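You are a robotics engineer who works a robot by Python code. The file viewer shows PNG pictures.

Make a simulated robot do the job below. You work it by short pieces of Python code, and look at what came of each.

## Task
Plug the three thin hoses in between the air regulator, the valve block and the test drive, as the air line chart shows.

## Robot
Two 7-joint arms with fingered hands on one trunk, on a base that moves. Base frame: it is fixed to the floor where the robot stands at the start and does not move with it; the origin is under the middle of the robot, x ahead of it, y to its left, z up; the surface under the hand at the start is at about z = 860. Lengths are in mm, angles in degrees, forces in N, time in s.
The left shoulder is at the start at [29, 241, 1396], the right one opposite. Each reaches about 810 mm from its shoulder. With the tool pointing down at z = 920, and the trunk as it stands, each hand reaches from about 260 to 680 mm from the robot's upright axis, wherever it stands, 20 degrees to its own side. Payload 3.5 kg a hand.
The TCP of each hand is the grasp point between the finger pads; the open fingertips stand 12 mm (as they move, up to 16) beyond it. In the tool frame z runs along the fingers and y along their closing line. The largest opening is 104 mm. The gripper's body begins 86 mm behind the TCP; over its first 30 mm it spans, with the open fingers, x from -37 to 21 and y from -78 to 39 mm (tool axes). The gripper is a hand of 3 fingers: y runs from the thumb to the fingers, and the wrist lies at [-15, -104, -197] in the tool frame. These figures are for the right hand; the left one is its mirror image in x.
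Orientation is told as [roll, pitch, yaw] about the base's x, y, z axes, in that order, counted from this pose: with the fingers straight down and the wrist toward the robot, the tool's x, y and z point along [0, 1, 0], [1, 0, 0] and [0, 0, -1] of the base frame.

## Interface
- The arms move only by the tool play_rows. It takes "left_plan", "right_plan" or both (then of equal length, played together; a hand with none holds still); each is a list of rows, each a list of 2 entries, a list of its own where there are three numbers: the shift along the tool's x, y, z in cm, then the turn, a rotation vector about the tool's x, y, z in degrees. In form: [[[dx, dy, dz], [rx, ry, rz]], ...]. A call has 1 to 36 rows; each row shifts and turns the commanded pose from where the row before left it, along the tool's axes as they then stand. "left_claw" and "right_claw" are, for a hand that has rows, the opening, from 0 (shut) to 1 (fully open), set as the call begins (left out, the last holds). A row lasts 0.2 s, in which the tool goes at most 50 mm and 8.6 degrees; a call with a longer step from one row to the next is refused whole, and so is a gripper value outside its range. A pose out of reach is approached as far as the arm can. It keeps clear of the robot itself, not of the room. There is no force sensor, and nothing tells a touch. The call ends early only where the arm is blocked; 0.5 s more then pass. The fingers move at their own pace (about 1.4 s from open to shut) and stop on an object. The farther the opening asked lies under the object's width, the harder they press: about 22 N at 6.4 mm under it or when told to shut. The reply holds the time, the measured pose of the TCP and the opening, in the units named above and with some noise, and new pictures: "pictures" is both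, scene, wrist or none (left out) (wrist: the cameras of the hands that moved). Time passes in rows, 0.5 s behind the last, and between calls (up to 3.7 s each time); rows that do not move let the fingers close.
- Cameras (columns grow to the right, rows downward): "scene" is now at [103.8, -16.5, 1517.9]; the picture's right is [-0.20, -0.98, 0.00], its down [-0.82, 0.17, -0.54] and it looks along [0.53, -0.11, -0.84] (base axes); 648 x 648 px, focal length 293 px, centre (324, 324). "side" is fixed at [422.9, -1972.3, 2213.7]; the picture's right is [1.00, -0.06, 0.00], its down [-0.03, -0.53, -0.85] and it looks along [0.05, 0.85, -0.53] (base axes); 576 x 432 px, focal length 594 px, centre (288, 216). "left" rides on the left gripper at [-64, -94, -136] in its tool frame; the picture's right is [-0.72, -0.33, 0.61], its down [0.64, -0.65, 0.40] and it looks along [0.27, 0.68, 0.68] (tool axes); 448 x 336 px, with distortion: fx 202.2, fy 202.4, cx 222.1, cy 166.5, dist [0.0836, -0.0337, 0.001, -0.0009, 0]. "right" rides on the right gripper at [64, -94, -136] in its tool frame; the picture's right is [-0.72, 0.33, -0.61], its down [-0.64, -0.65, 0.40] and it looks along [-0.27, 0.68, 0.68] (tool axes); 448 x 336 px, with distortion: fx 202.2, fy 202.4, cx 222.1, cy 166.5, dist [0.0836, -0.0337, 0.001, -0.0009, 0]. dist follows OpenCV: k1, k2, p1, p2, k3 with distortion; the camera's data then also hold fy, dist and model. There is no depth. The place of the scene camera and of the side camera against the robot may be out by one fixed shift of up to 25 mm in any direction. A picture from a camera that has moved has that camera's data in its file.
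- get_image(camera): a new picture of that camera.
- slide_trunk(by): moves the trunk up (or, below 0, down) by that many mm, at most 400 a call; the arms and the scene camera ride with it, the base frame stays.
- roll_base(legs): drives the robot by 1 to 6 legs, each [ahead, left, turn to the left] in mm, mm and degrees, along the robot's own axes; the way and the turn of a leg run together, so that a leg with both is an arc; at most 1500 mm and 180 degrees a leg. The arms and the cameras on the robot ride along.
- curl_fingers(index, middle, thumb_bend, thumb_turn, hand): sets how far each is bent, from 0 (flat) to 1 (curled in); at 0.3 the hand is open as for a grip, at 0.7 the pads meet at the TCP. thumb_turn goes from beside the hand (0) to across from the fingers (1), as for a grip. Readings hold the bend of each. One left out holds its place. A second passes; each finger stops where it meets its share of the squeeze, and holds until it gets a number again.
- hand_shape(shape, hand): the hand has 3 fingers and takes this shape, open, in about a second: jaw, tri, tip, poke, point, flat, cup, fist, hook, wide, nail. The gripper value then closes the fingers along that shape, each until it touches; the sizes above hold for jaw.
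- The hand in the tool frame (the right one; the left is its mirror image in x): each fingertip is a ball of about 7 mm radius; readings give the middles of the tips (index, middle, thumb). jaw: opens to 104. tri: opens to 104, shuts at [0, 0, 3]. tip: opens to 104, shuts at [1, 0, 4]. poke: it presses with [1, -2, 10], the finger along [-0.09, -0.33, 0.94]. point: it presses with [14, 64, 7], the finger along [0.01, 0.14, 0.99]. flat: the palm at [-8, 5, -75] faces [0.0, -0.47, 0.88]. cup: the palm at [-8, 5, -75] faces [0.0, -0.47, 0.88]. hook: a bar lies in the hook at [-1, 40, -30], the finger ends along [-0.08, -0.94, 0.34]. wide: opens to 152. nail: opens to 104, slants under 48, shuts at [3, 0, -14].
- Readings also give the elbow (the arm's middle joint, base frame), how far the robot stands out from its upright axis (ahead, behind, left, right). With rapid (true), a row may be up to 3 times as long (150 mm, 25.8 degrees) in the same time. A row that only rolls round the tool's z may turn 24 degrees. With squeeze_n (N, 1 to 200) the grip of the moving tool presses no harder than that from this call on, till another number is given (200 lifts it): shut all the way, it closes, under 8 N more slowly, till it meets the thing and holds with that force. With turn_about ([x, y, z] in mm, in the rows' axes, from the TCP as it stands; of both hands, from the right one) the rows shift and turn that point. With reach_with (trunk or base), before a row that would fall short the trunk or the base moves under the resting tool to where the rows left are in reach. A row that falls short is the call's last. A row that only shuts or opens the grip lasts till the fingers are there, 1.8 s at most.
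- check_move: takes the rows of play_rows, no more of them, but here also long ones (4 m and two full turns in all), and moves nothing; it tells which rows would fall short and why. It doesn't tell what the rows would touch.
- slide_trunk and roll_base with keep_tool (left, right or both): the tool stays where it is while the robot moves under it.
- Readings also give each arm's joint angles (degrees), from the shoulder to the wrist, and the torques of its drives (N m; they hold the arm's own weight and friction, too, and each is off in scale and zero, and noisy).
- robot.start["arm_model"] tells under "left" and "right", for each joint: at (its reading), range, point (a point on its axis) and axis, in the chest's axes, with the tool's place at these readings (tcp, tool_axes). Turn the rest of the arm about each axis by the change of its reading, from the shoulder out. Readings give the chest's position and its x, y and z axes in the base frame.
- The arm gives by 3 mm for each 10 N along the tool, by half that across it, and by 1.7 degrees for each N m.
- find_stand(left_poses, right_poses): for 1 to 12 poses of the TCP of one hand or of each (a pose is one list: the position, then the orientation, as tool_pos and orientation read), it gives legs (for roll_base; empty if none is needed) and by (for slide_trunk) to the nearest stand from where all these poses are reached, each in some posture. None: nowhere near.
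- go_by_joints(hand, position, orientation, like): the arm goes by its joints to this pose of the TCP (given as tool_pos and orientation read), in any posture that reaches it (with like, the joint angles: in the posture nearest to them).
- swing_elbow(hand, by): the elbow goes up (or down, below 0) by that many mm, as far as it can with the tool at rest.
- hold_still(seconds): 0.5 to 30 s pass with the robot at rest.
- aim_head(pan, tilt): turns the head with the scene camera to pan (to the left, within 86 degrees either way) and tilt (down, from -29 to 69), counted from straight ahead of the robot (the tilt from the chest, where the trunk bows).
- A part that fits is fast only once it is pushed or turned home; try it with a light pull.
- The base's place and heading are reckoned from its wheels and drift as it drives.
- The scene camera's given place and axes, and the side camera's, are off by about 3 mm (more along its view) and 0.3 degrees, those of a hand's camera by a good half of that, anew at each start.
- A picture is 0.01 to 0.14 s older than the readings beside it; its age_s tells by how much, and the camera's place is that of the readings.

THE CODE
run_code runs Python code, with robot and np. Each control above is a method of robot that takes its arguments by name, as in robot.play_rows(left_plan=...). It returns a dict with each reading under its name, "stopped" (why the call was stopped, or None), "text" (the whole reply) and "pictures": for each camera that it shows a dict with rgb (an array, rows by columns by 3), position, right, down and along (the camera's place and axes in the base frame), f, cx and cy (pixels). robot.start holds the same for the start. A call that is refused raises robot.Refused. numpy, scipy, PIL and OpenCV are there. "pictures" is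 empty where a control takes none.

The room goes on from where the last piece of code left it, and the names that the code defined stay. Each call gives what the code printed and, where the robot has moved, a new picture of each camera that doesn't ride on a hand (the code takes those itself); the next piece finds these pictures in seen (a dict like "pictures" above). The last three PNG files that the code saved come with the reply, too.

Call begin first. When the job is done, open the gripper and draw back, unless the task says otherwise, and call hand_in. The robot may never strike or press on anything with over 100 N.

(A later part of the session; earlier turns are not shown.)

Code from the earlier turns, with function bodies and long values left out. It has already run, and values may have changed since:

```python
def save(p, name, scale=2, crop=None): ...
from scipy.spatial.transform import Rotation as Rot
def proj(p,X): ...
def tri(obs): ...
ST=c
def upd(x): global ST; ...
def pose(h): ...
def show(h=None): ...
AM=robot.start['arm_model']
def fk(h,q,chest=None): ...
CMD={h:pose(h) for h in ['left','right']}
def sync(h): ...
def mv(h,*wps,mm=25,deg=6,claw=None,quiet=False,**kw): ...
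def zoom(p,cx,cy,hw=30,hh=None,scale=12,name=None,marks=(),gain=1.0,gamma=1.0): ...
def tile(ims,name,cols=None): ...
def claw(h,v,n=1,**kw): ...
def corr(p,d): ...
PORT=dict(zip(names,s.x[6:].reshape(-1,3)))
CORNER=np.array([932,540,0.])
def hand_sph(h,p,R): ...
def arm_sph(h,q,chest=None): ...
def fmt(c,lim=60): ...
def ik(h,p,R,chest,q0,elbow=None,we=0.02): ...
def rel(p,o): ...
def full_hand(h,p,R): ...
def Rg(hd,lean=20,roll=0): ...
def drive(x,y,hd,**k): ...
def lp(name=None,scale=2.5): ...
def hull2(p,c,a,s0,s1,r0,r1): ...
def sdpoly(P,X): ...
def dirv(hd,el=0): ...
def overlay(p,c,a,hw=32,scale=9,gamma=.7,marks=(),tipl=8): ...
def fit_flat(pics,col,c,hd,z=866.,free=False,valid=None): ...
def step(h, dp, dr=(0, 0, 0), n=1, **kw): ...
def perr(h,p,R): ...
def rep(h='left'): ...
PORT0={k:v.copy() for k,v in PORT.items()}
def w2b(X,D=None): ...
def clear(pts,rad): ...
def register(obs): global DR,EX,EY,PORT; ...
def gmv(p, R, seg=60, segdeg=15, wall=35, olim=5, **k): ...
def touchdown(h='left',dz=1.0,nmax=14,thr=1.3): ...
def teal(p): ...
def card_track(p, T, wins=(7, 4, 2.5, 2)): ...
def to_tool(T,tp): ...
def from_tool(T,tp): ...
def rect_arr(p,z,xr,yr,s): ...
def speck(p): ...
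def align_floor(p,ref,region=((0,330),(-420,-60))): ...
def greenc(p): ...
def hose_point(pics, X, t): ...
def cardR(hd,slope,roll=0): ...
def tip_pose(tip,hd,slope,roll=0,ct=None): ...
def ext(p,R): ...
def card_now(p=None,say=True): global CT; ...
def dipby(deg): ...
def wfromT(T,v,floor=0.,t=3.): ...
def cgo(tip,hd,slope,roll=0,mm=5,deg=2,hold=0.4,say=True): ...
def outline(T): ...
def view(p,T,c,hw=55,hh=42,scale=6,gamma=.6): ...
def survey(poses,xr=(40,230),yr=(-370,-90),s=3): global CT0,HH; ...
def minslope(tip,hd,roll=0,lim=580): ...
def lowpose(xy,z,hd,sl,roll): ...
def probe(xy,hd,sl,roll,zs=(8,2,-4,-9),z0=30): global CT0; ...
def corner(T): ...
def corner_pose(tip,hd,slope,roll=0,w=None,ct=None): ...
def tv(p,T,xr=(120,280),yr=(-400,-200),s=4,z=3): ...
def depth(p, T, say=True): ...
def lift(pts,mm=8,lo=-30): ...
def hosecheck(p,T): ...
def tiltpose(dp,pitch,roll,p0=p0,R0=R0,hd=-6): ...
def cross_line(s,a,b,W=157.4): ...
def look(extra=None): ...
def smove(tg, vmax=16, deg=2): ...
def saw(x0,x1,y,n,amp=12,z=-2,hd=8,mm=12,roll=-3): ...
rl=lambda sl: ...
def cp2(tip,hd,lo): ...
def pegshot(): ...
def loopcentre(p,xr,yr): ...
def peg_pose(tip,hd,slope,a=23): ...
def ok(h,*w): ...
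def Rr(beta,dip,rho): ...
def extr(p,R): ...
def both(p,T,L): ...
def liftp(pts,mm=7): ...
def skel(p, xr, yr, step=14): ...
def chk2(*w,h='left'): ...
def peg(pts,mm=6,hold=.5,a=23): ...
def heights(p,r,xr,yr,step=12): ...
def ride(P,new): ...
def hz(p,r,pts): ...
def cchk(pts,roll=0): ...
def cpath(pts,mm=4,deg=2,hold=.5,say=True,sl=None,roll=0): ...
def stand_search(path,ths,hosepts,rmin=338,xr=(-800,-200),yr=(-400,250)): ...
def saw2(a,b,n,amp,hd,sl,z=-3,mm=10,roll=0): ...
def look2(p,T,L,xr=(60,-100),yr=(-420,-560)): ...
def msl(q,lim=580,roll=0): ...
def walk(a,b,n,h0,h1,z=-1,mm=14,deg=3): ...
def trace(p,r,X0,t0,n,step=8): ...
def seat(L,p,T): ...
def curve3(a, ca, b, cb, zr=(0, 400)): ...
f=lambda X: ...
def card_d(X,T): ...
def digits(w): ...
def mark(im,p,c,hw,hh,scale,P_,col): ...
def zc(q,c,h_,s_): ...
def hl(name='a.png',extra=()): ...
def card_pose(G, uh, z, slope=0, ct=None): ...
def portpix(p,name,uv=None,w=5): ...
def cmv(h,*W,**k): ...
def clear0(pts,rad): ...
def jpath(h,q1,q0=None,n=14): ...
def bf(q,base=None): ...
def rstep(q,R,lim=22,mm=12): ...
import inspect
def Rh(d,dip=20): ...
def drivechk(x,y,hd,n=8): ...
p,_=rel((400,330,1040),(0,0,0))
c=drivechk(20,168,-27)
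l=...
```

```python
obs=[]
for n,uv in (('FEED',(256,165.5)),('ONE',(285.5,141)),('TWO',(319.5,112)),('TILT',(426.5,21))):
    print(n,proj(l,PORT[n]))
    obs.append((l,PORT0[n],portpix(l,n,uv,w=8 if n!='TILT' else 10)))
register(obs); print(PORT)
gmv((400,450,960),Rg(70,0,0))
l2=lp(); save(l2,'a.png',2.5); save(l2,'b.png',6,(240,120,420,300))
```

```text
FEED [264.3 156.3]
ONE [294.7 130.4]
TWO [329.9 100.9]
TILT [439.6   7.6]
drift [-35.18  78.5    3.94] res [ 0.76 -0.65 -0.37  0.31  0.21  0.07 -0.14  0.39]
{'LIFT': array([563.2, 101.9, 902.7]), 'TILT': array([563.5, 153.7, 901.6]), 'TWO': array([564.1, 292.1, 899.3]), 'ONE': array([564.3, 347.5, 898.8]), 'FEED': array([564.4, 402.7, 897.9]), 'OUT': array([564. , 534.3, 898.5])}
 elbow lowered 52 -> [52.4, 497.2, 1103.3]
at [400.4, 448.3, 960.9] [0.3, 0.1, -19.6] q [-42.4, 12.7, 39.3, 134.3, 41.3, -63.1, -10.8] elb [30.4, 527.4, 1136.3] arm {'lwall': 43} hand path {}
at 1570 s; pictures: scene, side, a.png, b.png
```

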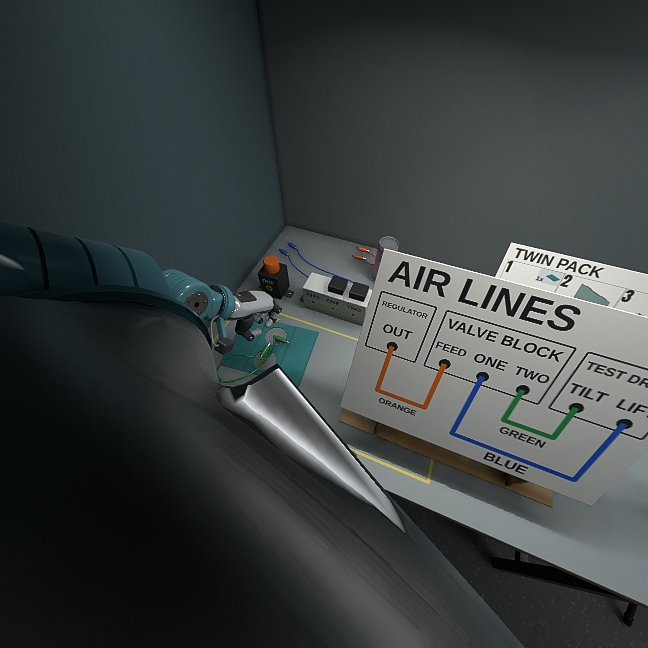

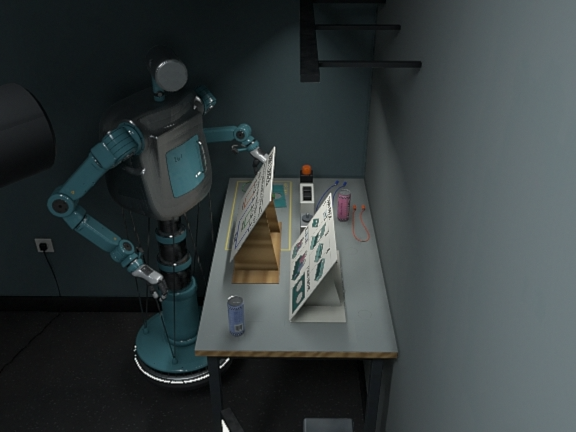

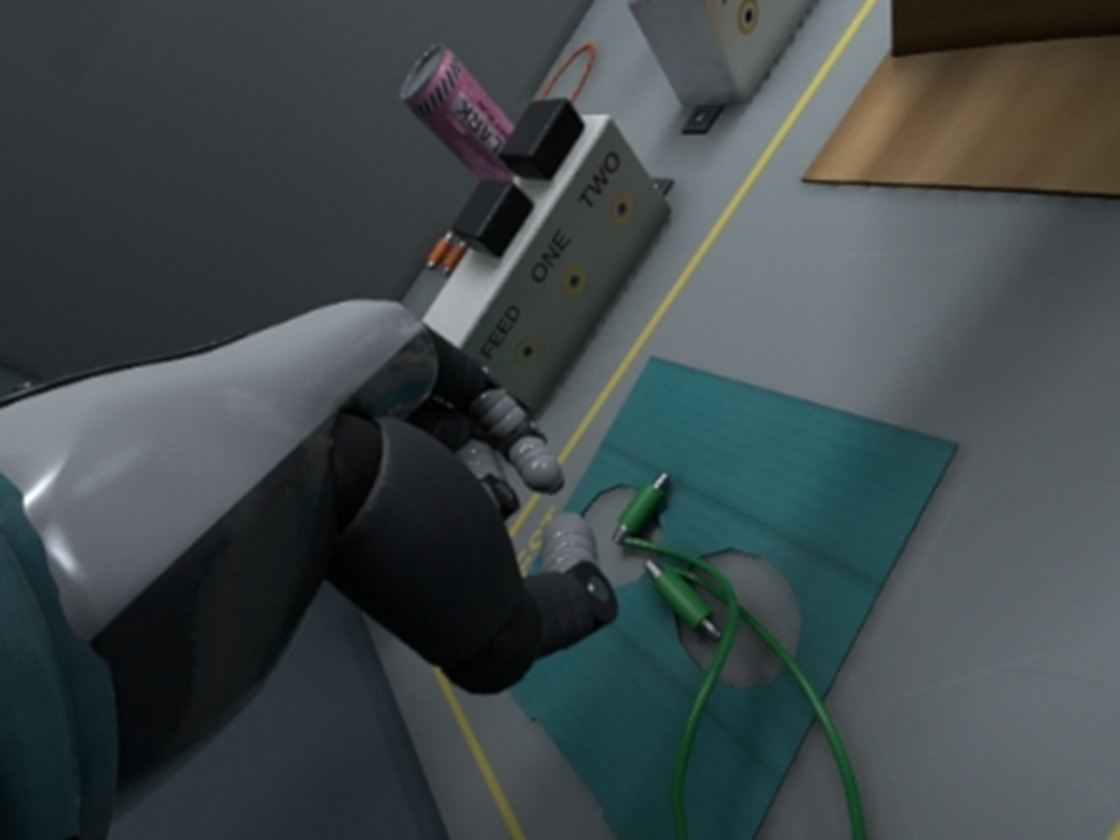

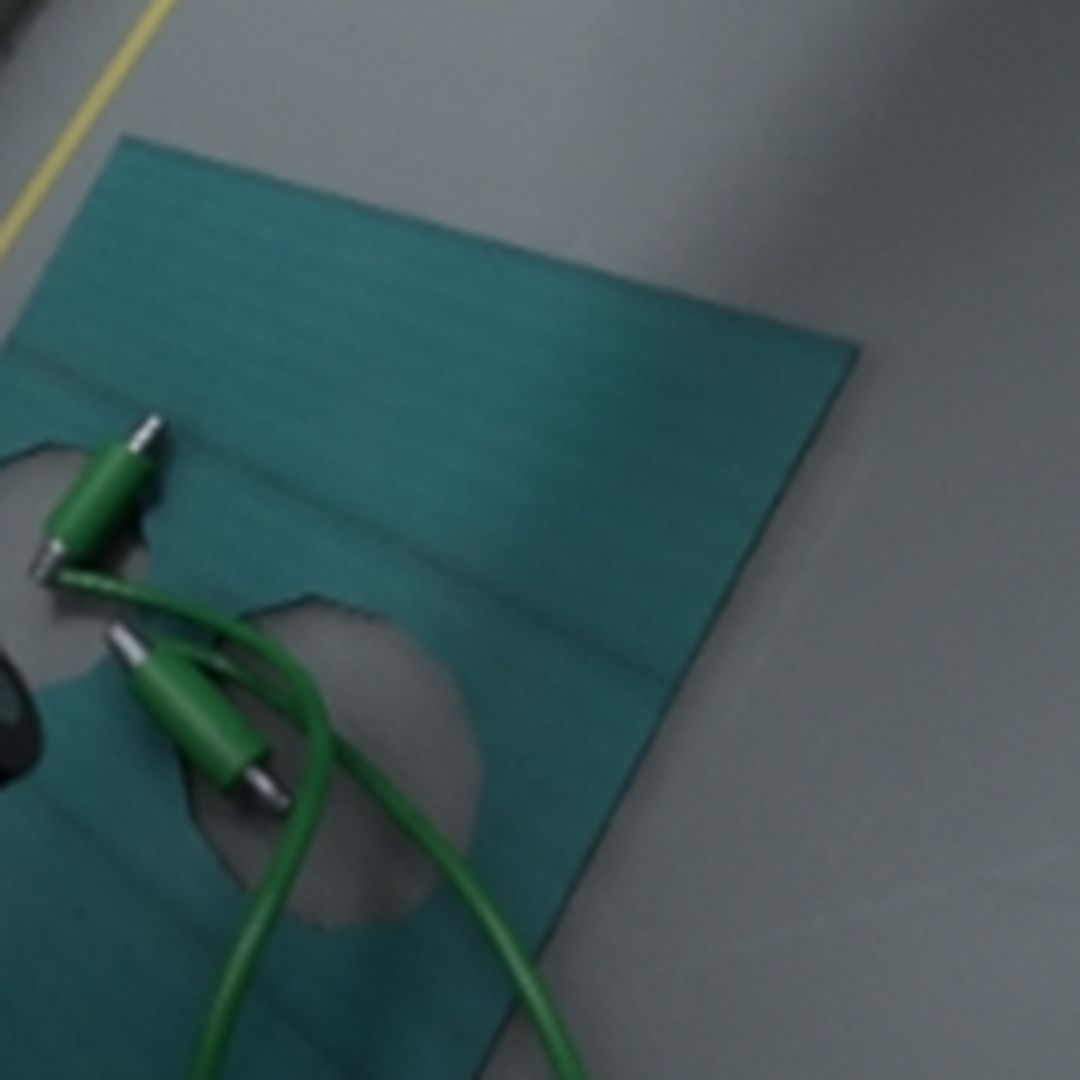

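```python
print('corner',w2b(CORNER),'blue',w2b(np.array([798,494,866.])),w2b(np.array([837,480,866.])))
A0,e=tri([(l,289,260.5),(l2,256.5,203.5)]); print(A0,e)
At,e=tri([(l,304,251.5),(l2,266,190)]); print(At,e)
Af,e=tri([(l,275.8,268.5),(l2,247,216)]); print(Af,e)
B0,e=tri([(l,298.5,312.5),(l2,273,238.8)]); print(B0,e)
Bf,e=tri([(l,286.5,288.5),(l2,258.8,224.8)]); print(Bf,e)
cA,hA=fit_flat([l,l2],'green' if False else 'g',A0,-90,z=866.5) if False else (None,None)
q=np.array(ST['left_joint angles'])
for rng in (range(70,220,15),range(70,-60,-15)):
    q=np.array(ST['left_joint angles'])
    for hd in rng:
        q,e,E=ik('left',np.array([450,440,856.]),Rg(hd,0,0),None,q); print(hd,q.round(),round(e,1),E.round(),fmt(clear(*arm_sph('left',q)),60),fmt(clear(*hand_sph('left',np.array([450,440,856.]),Rg(hd,0,0))),40))
```

```text
corner [876.1 640.6   0. ] blue [745.6 585.5 866. ] [785.5 574.3 866. ]
[441.2 441.4 867.5] [0.4, 0.4]
[440.5 419.5 868.1] [0.3, 0.3]
[441.9 461.9 867.9] [0.0, 0.0]
[395.2 460.8 869.5] [0.1, 0.1]
[418.  459.3 872.5] [0.1, 0.1]
70 [-29.  14.  29. 109.  37. -50. -19.] 0.0 [  81.  503. 1099.] {} {'table': 14}
85 [-25.   3.  33. 112.  21. -53.  -8.] 0.0 [  69.  448. 1081.] {} {'table': 14}
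100 [-20.  -7.  36. 114.   6. -55.   1.] 0.0 [  69.  390. 1070.] {} {'table': 14}
115 [-13. -16.  40. 115.  -9. -56.  11.] 0.0 [  79.  336. 1068.] {} {'table': 14}
130 [ -6. -23.  44. 114. -24. -57.  23.] 0.0 [  97.  290. 1073.] {} {'table': 14}
145 [ -3. -23.  42. 111. -37. -63.  42.] 0.0 [ 111.  281. 1073.] {} {'table': 14}
160 [  2. -23.  42. 108. -47. -70.  58.] 0.0 [ 132.  270. 1073.] {'chart': 52} {'table': 14}
175 [  8. -23.  44. 103. -55. -77.  70.] 0.0 [ 159.  258. 1077.] {'chart': 36} {'table': 14}
190 [ 14. -22.  48.  98. -60. -84.  82.] 0.0 [ 188.  250. 1081.] {'chart': 25} {'valve': 34, 'table': 14}
205 [ 20. -20.  52.  92. -63. -91.  94.] 0.0 [ 218.  247. 1087.] {'chart': 18} {'valve': 22, 'table': 14}
70 [-29.  14.  29. 109.  37. -50. -19.] 0.0 [  81.  503. 1099.] {} {'table': 14}
55 [-31.  22.  27. 105.  53. -50. -35.] 0.0 [ 101.  539. 1115.] {'lwall': 33} {'table': 14}
40 [-30.  28.  25. 100.  66. -54. -52.] 0.0 [ 126.  559. 1125.] {'lwall': 13} {'table': 14}
25 [-27.  33.  23.  94.  75. -60. -68.] 0.0 [ 152.  569. 1132.] {'lwall': 3} {'table': 14}
10 [-23.  38.  20.  89.  81. -68. -82.] 0.0 [ 181.  573. 1136.] {'lwall': -1} {'table': 14}
-5 [-17.  41.  15.  83.  84. -75. -94.] 0.0 [ 210.  573. 1141.] {'lwall': -1} {'table': 14}
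-20 [ -11.   44.    9.   78.   84.  -83. -105.] 0.0 [ 238.  568. 1145.] {'lwall': 3} {'table': 14}
-35 [  -4.   46.    2.   74.   82.  -89. -116.] 0.0 [ 262.  560. 1148.] {'reg': 46, 'lwall': 11} {'reg': 39, 'table': 14}
-50 [   2.   47.   -5.   72.   79.  -95. -126.] 0.0 [ 283.  550. 1150.] {'reg': 39, 'lwall': 21} {'reg': 32, 'table': 14}
at 1570 s; pictures: none, as the robot has not moved
```

```python
cA,hA=fit_flat([l,l2],'green',A0,-90,z=867.5); print(cA,hA)
NC=np.array([-2.5,-0.8,-15.0])   # pinch centre of the nail shape in the tool frame
def tcp_for(c,R,nc=None): return np.array(c,float)-R@(NC if nc is None else nc)
claw('left',0.22,squeeze_n=5)
R=Rg(hA+180,0,0); g=cA+3*dirv(hA)
gmv(tcp_for([g[0],g[1],900],R),R)
l3=lp(); c2,h2=fit_flat([l3],'green',cA,hA,z=867.5); print(c2,h2)
def tipsw(h='left'):
    p,R=pose(h); return [p+R@np.array(t) for t in ST[h+'_fingertips']]
T=tipsw()
overlay(l3,c2,dirv(h2),hw=55,scale=8,marks=[proj(l3,T[0]),proj(l3,T[2]),proj(l3,np.r_[T[0][:2],862]),proj(l3,np.r_[T[2][:2],862])]).save('a.png')
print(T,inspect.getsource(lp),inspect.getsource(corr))
```

```text
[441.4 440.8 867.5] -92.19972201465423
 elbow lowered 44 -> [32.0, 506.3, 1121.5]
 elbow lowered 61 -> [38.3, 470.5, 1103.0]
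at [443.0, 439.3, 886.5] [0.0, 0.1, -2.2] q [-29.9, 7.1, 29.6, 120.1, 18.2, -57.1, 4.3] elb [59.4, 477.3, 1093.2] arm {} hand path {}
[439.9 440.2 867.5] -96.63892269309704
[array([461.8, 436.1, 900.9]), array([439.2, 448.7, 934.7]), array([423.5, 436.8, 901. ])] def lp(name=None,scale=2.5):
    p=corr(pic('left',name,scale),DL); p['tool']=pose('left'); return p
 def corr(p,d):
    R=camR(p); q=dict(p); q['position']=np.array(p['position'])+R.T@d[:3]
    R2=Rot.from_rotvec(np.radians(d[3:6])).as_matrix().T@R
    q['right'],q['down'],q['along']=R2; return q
at 1574 s; pictures: scene, side, a.png
```

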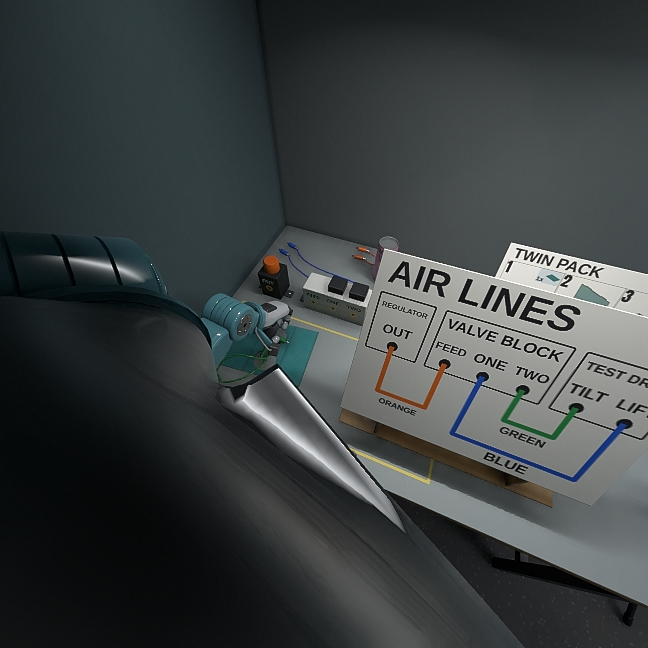

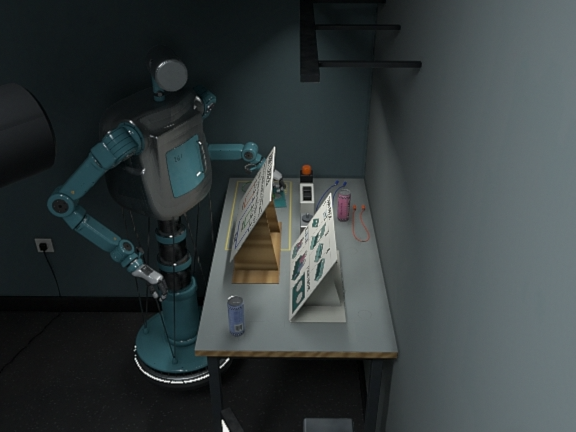

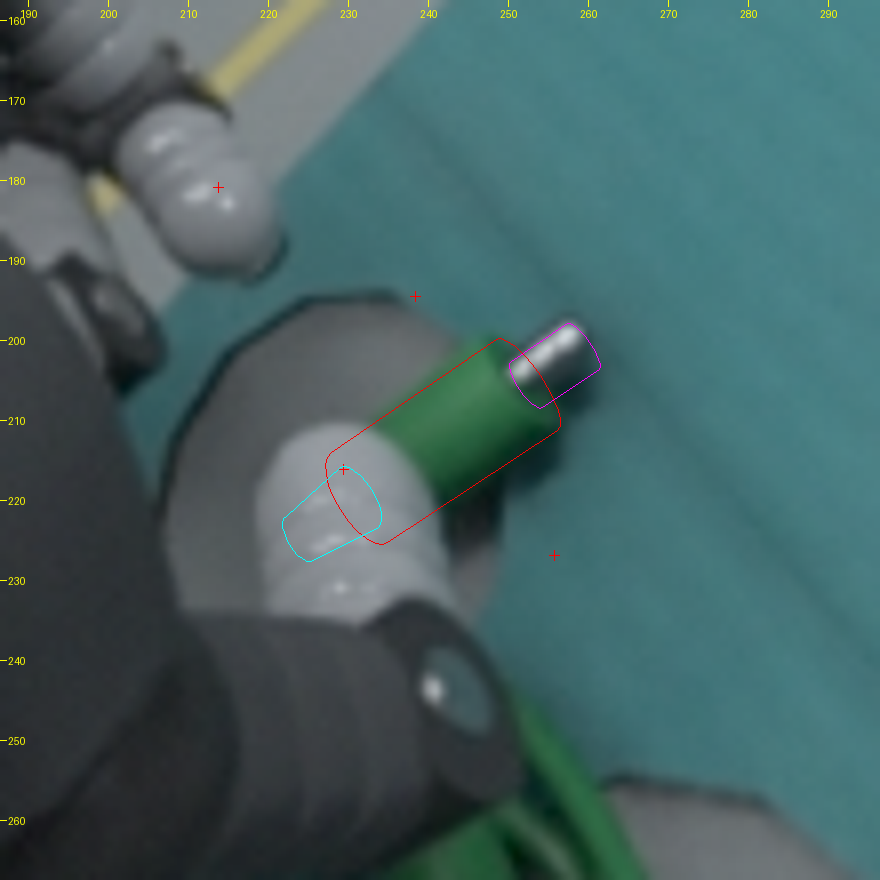

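```python
g=np.array([441.0,437.0]); R=Rg(88,0,0)
p=tcp_for([g[0],g[1],880],R); mv('left',(p,R),mm=8,quiet=True); rep()
p[2]=858; mv('left',(p,R),mm=3,quiet=True); rep()
touchdown(dz=1,nmax=6,thr=1.5)
l4=lp(); overlay(l4,cA,dirv(hA),hw=45,scale=9).save('a.png')
```

```text
p [441.7, 438.6, 867.6] cmd-p [ 0.2  0.9 -2.6] o [-0.1, 0.2, -2.2] tq [-0.81, 3.85, 1.91, 5.03, 0.17, 0.68, -0.02] tips [-2.5, 18.9, -14.4] [-3.2, -19.4, -14.5] w 22.9
  p [442.6, 437.9, 861.5] cmd-p [-0.7  1.6 -3.5] o [-0.1, 0.2, -2.2] tq [-0.72, 3.24, 1.78, 4.97, -0.01, 0.63, -0.01] tips [-2.5, 18.9, -14.4] [-3.2, -19.4, -14.5] w 22.9
   z 859.7 e [-0.3  1.1 -2.7] tq [-0.41, 3.28, 1.74, 4.99, 0.01, 0.67]
at 1577 s; pictures: scene, side, a.png
```

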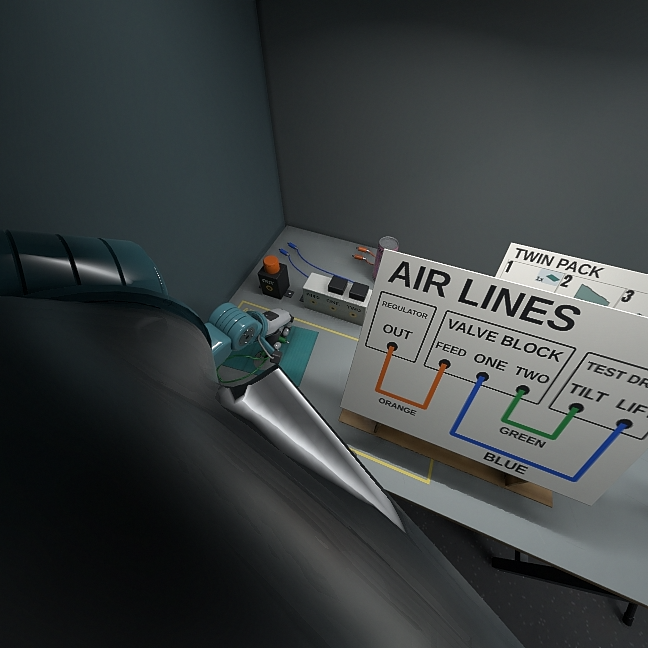

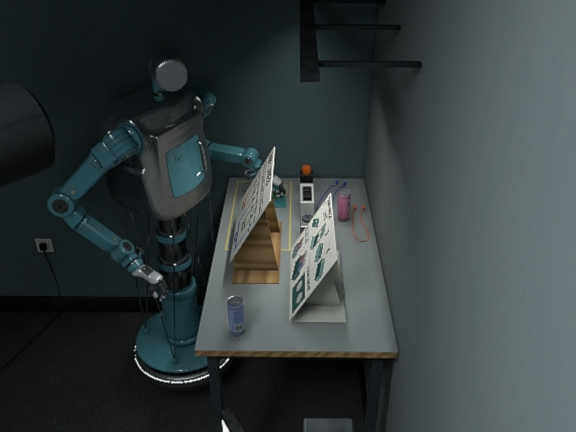

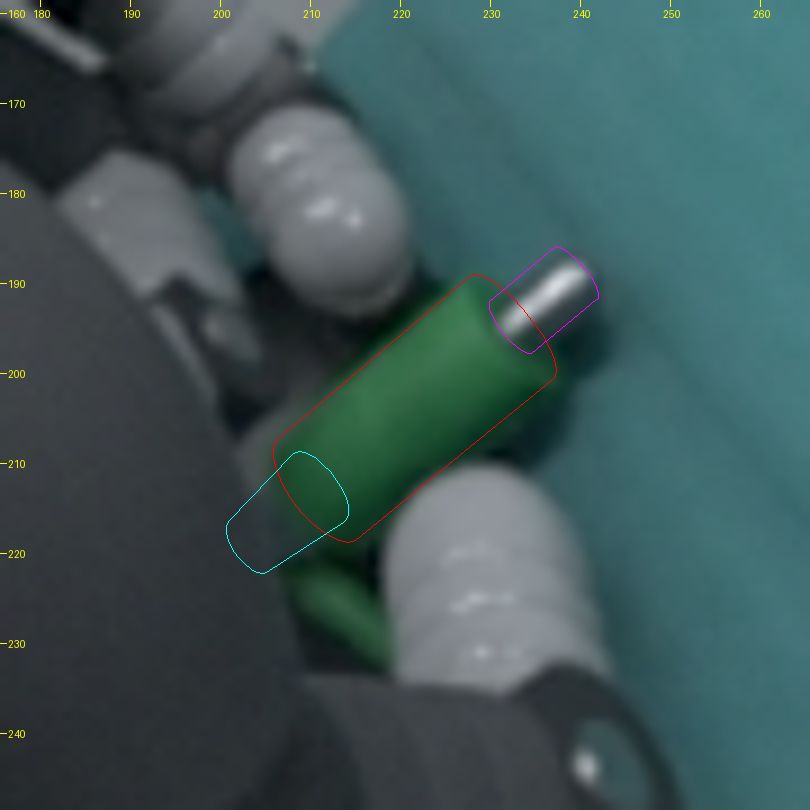

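```python
def down_to(zmin,dz=1.0,nmax=12,h='left'):
    zs=[]
    for i in range(nmax):
        step(h,[0,0,-dz]); e=perr(h,*CMD[h])[0]; z=ST[h+'_tool_pos'][2]; zs.append(z)
        print('   z',z,'e',e,'tq',ST[h+'_joint torques'][:6],ST[h+'_fingertips'][0],ST[h+'_fingertips'][2])
        if z<=zmin or e[2]<-5.2: break
down_to(854.5)
```

```text
z 859.3 e [-0.1  1.  -3.3] tq [-1.23, 4.26, 1.99, 4.97, 0.14, 0.7] [-2.5, 18.9, -14.4] [-3.2, -19.4, -14.5]
   z 857.9 e [-0.9  0.6 -2.9] tq [-0.44, 3.25, 1.81, 5.35, -0.03, 0.52] [-2.5, 18.9, -14.4] [-3.2, -19.4, -14.5]
   z 855.9 e [-0.3  0.6 -1.9] tq [-0.45, 3.23, 1.73, 4.72, 0.04, 0.62] [-2.5, 18.9, -14.4] [-3.2, -19.4, -14.5]
   z 855.8 e [-0.7  0.6 -2.8] tq [-1.26, 3.14, 1.18, 4.08, 0.17, 0.33] [-3.7, 17.9, -14.0] [-3.2, -19.4, -14.5]
   z 856.0 e [-1.2  1.8 -4. ] tq [-1.23, 3.34, 1.06, 3.49, 0.09, 0.24] [-2.8, 17.8, -14.0] [-1.6, -20.5, -14.6]
   z 855.8 e [-1.3  1.7 -4.8] tq [-2.35, 3.5, 1.21, 2.98, 0.02, -0.03] [-2.8, 17.8, -14.0] [-1.6, -20.5, -14.6]
   z 855.5 e [-1.3  1.7 -5.5] tq [-1.29, 2.16, 0.34, 2.07, -0.02, 0.18] [-2.8, 17.8, -14.0] [-2.1, -18.4, -14.9]
at 1580 s; pictures: scene, side
```

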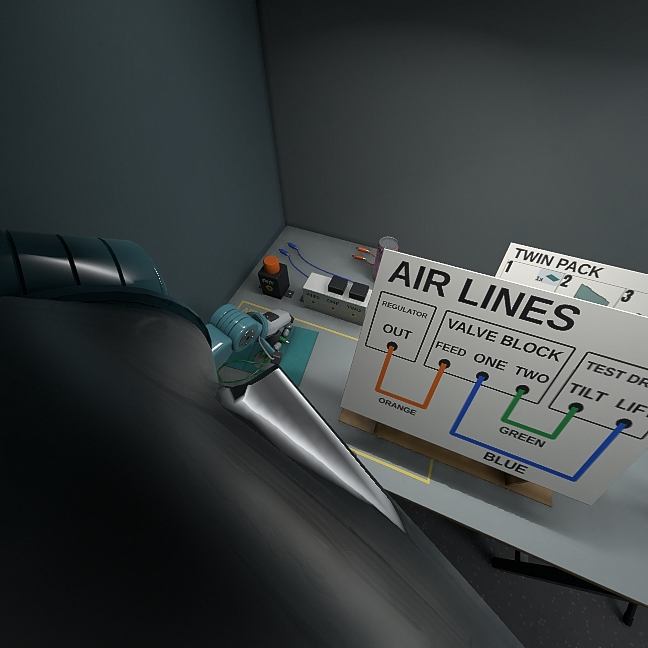

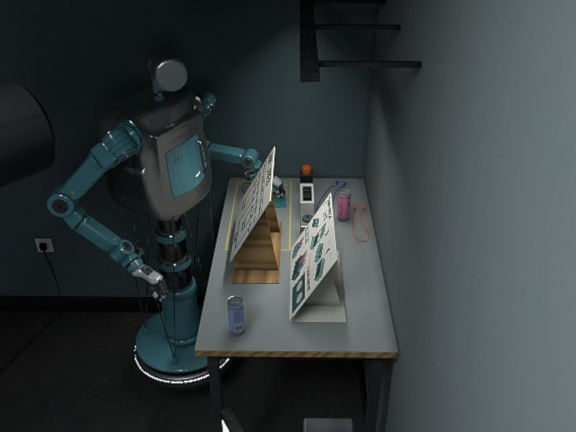

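```python
step('left',[0,0,3]); rep()
claw('left',0.0,squeeze_n=5); rep()
l5=lp()
step('left',[0,0,14],n=3); rep()
ims=[zoom(l5,222,203,35,scale=6,gamma=.7)]
for i in range(3):
    q=lp(); ims.append(zoom(q,222,203,35,scale=6,gamma=.7)); print(ST['clock'],ST['left_gripper_width'],ST['left_fingertips'])
    if i<2: upd(robot.hold_still(seconds=10))
tile(ims,'a.png',2)
```

```text
p [441.8, 438.5, 855.2] cmd-p [ 0.1  1.  -2.2] o [-0.1, 0.0, -2.3] tq [-1.86, 2.91, 1.81, 4.07, -0.07, 0.21, 0.0] tips [-2.5, 18.8, -13.9] [-2.8, -18.1, -15.0] w 23.0
  p [441.5, 438.0, 857.1] cmd-p [ 0.4  1.5 -4.1] o [0.0, 0.0, -2.2] tq [-2.11, 2.75, 1.1, 4.15, 0.19, 0.08, -0.02] tips [-4.1, 10.7, -14.2] [-3.0, -13.1, -16.4] w 9.4
  p [441.9, 437.8, 869.6] cmd-p [-0.   1.7 -2.6] o [-0.1, 0.3, -2.2] tq [-1.12, 4.32, 2.07, 5.36, 0.1, 0.56, 0.04] tips [-4.1, 10.7, -14.2] [-3.0, -13.1, -16.4] w 8.9
1583.4 8.9 [[-4.1, 10.7, -14.2], [8.7, -3.0, -57.1], [-3.0, -13.1, -16.4]]
1593.4 8.0 [[-2.5, 9.9, -14.3], [8.7, -3.0, -57.1], [-1.8, -14.3, -15.2]]
1603.4 7.9 [[-2.5, 9.9, -14.3], [8.7, -3.0, -57.1], [-1.8, -14.3, -15.2]]
at 1603 s; pictures: scene, side, a.png
```

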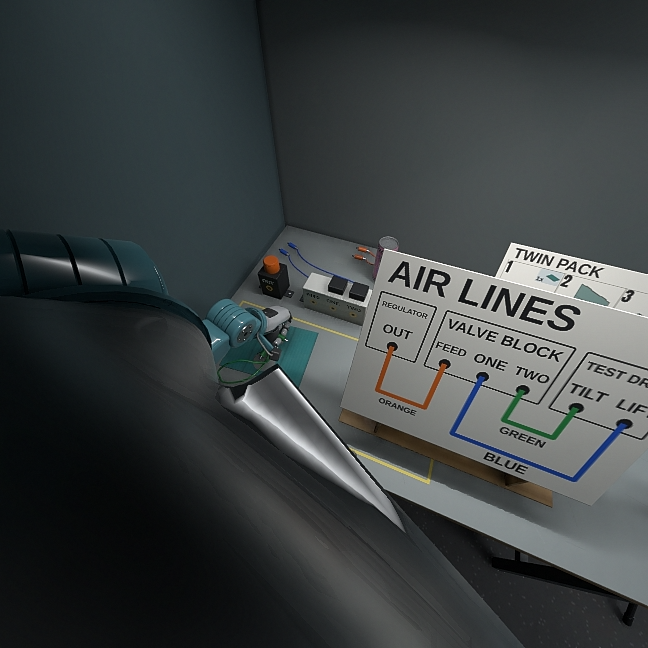

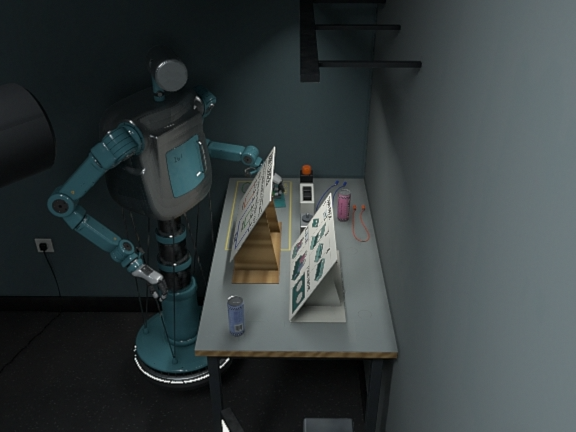

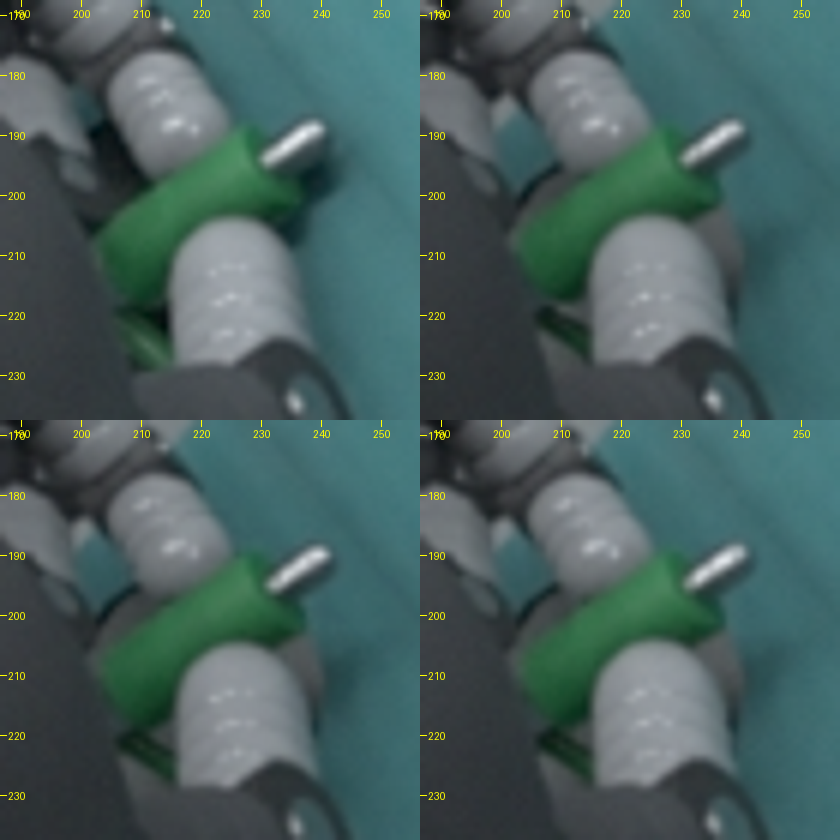

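```python
def vmask(tips,p,rad=(7.5,7.5,8.5)):
    # pixels not covered by the thumb (a capsule from its tip toward its base) or the thumb's mound
    P_,R_=p['tool']; t=P_+R_@np.array(tips[2]); b=t+R_@np.array([-1,-17,-12.])
    poly=hull2(p,(t+b)/2,(b-t)/np.linalg.norm(b-t),-10-5,10+5,8,8)
    mound=np.array([[150,140],[187,180],[197,194],[204,208],[209,224],[210,236],[210,300],[120,300]],float)
    return lambda X:(sdpoly(poly,X)>0.8)&(sdpoly(mound,X)>1.0)
tp5=[[-4.1,10.7,-14.2],0,[-3.0,-13.1,-16.4]]
c5,h5=fit_flat([l5],'green',cA,hA,z=867.5,valid=vmask(tp5,l5)); print(c5,h5)
P_,R_=l5['tool']; print('in hand',R_.T@(c5-P_),R_.T@dirv(h5))
overlay(l5,c5,dirv(h5),hw=35,scale=11).save('a.png')
R=Rg(172,0,0); tg=tcp_for([455,420,890],R); print(chk2((tg,R)))
gmv(tg,R,segdeg=20,deg=4)
l=lp(); save(l,'b.png',2.5)
```

```text
[440.9 441.3 867.5] -98.24563305457362
in hand [  3.2  -0.8 -10.4] [-1.  -0.1  0. ]
OK
 elbow lowered 63 -> [60.1, 474.0, 1091.2]
at [451.9, 422.5, 874.7] [-0.2, -0.3, 82.0] q [-6.7, 4.0, 11.3, 106.9, -32.1, -102.6, 92.2] elb [155.5, 400.9, 1059.3] arm {'chart': 47} hand path {'chart': 39, 'table': 25}
at 1611 s; pictures: scene, side, a.png, b.png
```

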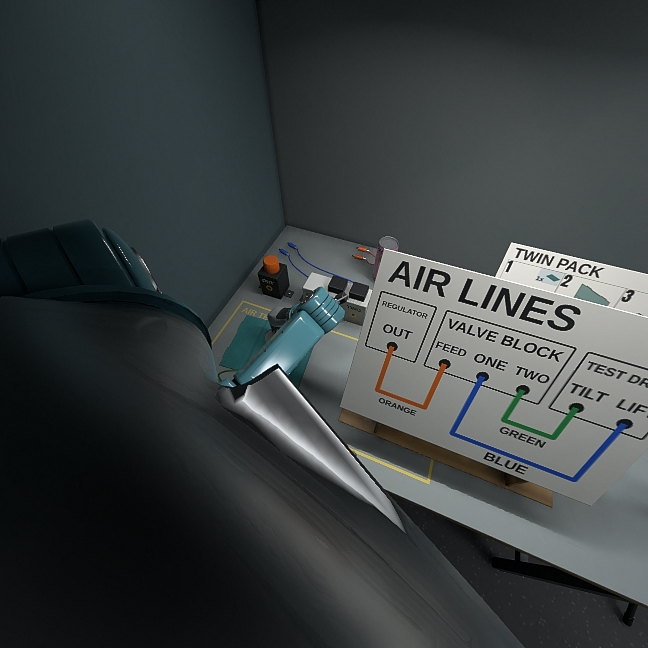

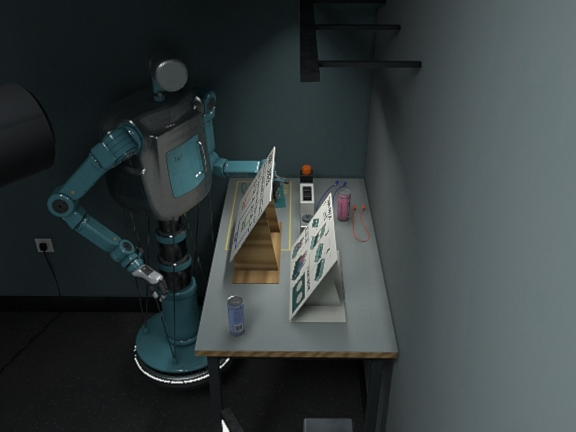

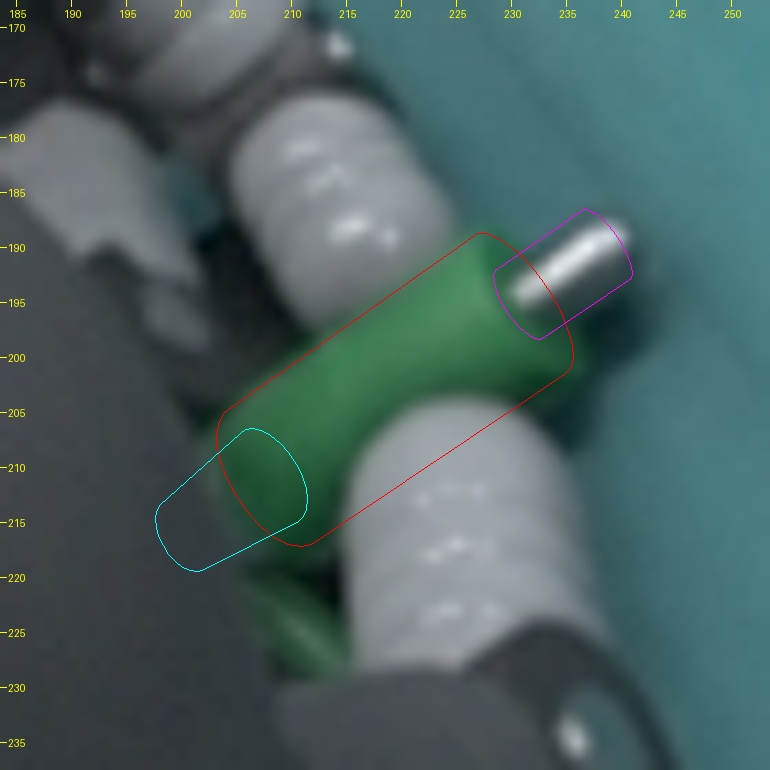

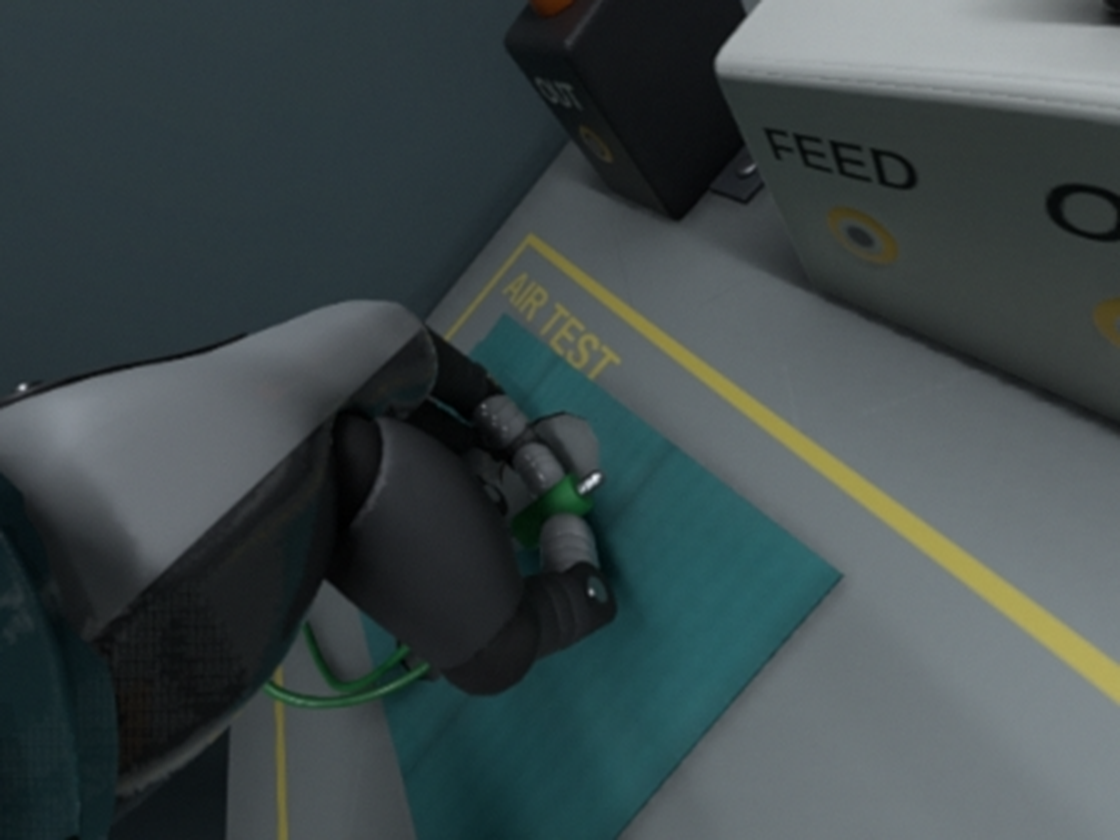

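```python
p,R=CMD['left']; p=p.copy(); p[2]=856
mv('left',(p,R),mm=4,quiet=True); rep()
step('left',[0,0,-1.5]); rep()
claw('left',0.24); 
step('left',[0,0,40],n=4)
l=lp()
gmv((430,430,930),Rg(90,0,0),segdeg=30)
l2=lp(); tile([zc(l,np.array([455,420,867.]),60,5),zc(l2,np.array([440,430,867.]),60,5)],'a.png'); save(l2,'b.png',2.5)
```

```text
p [451.9, 422.2, 856.4] cmd-p [ 0.7 -1.1 -0.4] o [-0.2, -0.3, 81.9] tq [3.54, 2.17, 0.14, 4.32, -0.09, 0.12, -0.05] tips [-2.5, 9.9, -14.3] [-2.3, -13.2, -14.3] w 8.1
  p [452.0, 422.4, 856.1] cmd-p [ 0.6 -1.3 -1.6] o [-0.2, -0.4, 82.1] tq [2.61, 1.08, -0.2, 3.71, -0.08, 0.27, 0.01] tips [-2.5, 9.9, -14.3] [-2.3, -13.2, -14.3] w 8.7
 elbow lowered 33 -> [82.7, 503.0, 1100.8]
STOPPED: stopped in row 5 (left hand): the arm was blocked; the commanded pose is now the measured one
RESYNC clock: 1621.3
left_tool_pos: [428.7, 429.4, 929.0]
left_orientation: [0.2, 0.1, 1.4]
left_gripper_width: 26.6
left_shape: nail
left_bend: [0.71, 0.93, 0.5, 1.0]
left_fingertips: [[-2.3, 20.5, -14.9], [8.8, -4.8, -46.6], [-2.1, -20.5, -13.7]]
left_joint angles: [-42.8, 29.1, 18.7, 131.0, 10.0, -59.6, 41.1]
left_joint torques: [-2.74, 5.88, 3.17, 4.98, -0.12, 0.51, -0.01]
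left_elbow: [82.8, 580.4, 1156.9]
right_tool_pos: [25.9, -148.2, 762.0]
right_orientation: [0.1, -9.9, -26.6]
right_gripper_width: 20.8
right_shape: jaw
right_bend: [0.62, 0.62, 0.62, 1.0]
right_fingertips: [[5.7, 16.7, 4.1], [
HALT {'lwall': -8}
left [428.7, 429.4, 929.0] [0.2, 0.1, 1.4] w 26.6 q [-42.8, 29.1, 18.7, 131.0, 10.0, -59.6, 41.1] elb [82.8, 580.4, 1156.9]
 base [18.3, 171.8, -26.9] chest [32.2, 162.1, 1359.7] [0.8904, -0.4535, -0.0381] out [305.0, 240.0, 462.0, 446.0] t 1621.3
Traceback (most recent call last):
  File "code264", line 7, in <module>
    gmv((430,430,930),Rg(90,0,0),segdeg=30)
    ~~~^^^^^^^^^^^^^^^^^^^^^^^^^^^^^^^^^^^^
  File "code41", line 34, in gmv
    if x['stopped'] or np.linalg.norm(pose('left')[0]-q[0])>8 or min(c.values())<5: print('HALT',fmt(c)); show('left'); raise RuntimeError('halt')
                                                                                                                        ^^^^^^^^^^^^^^^^^^^^^^^^^^
RuntimeError: halt
at 1621 s; pictures: scene, side
```

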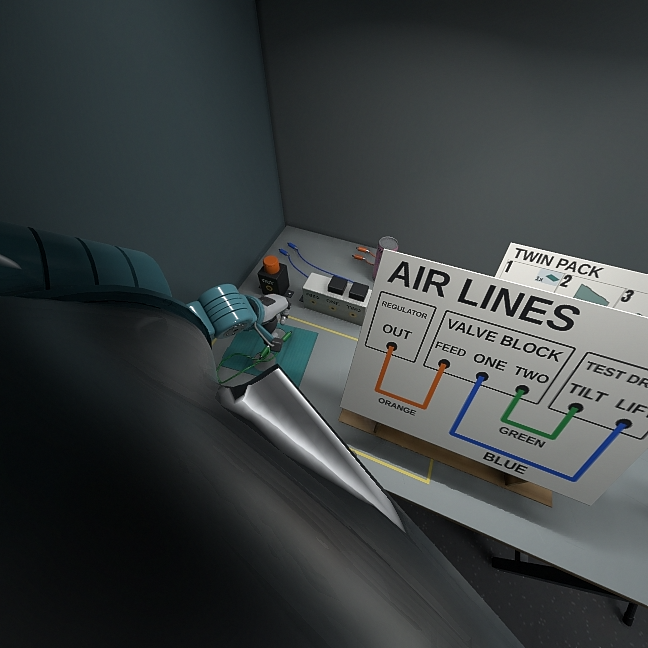

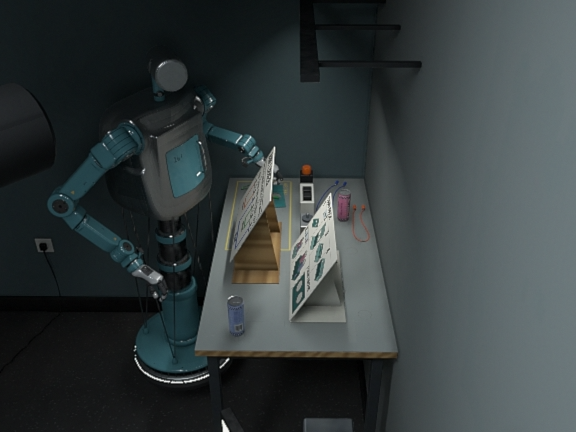

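```python
upd(robot.swing_elbow(hand='left',by=-50)); sync('left'); show('left')
_,_,P_,_=fk('left',np.array(ST['left_joint angles'])); print(np.round(P_))
L1=np.linalg.norm(P_[3]-P_[1]); L2=np.linalg.norm(P_[5]-P_[3]); print(L1,L2)
l2=lp(); save(l2,'b.png',2.5)
```

```text
left [428.6, 430.4, 930.0] [0.3, 0.1, 1.6] w 26.6 q [-35.2, 11.6, 26.5, 131.1, 13.3, -63.8, 18.7] elb [49.9, 504.6, 1110.6]
 base [18.3, 171.8, -26.9] chest [33.1, 161.8, 1359.1] [0.8904, -0.4535, -0.0379] out [305.0, 240.0, 458.0, 445.0] t 1622.4
[[ 129.  307. 1358.]
 [ 160.  367. 1358.]
 [ 120.  408. 1288.]
 [  53.  504. 1110.]
 [ 145.  491. 1098.]
 [ 325.  441. 1128.]
 [ 358.  442. 1084.]]
303.0337585794 279.8766394676217
at 1622 s; pictures: scene, side, b.png
```

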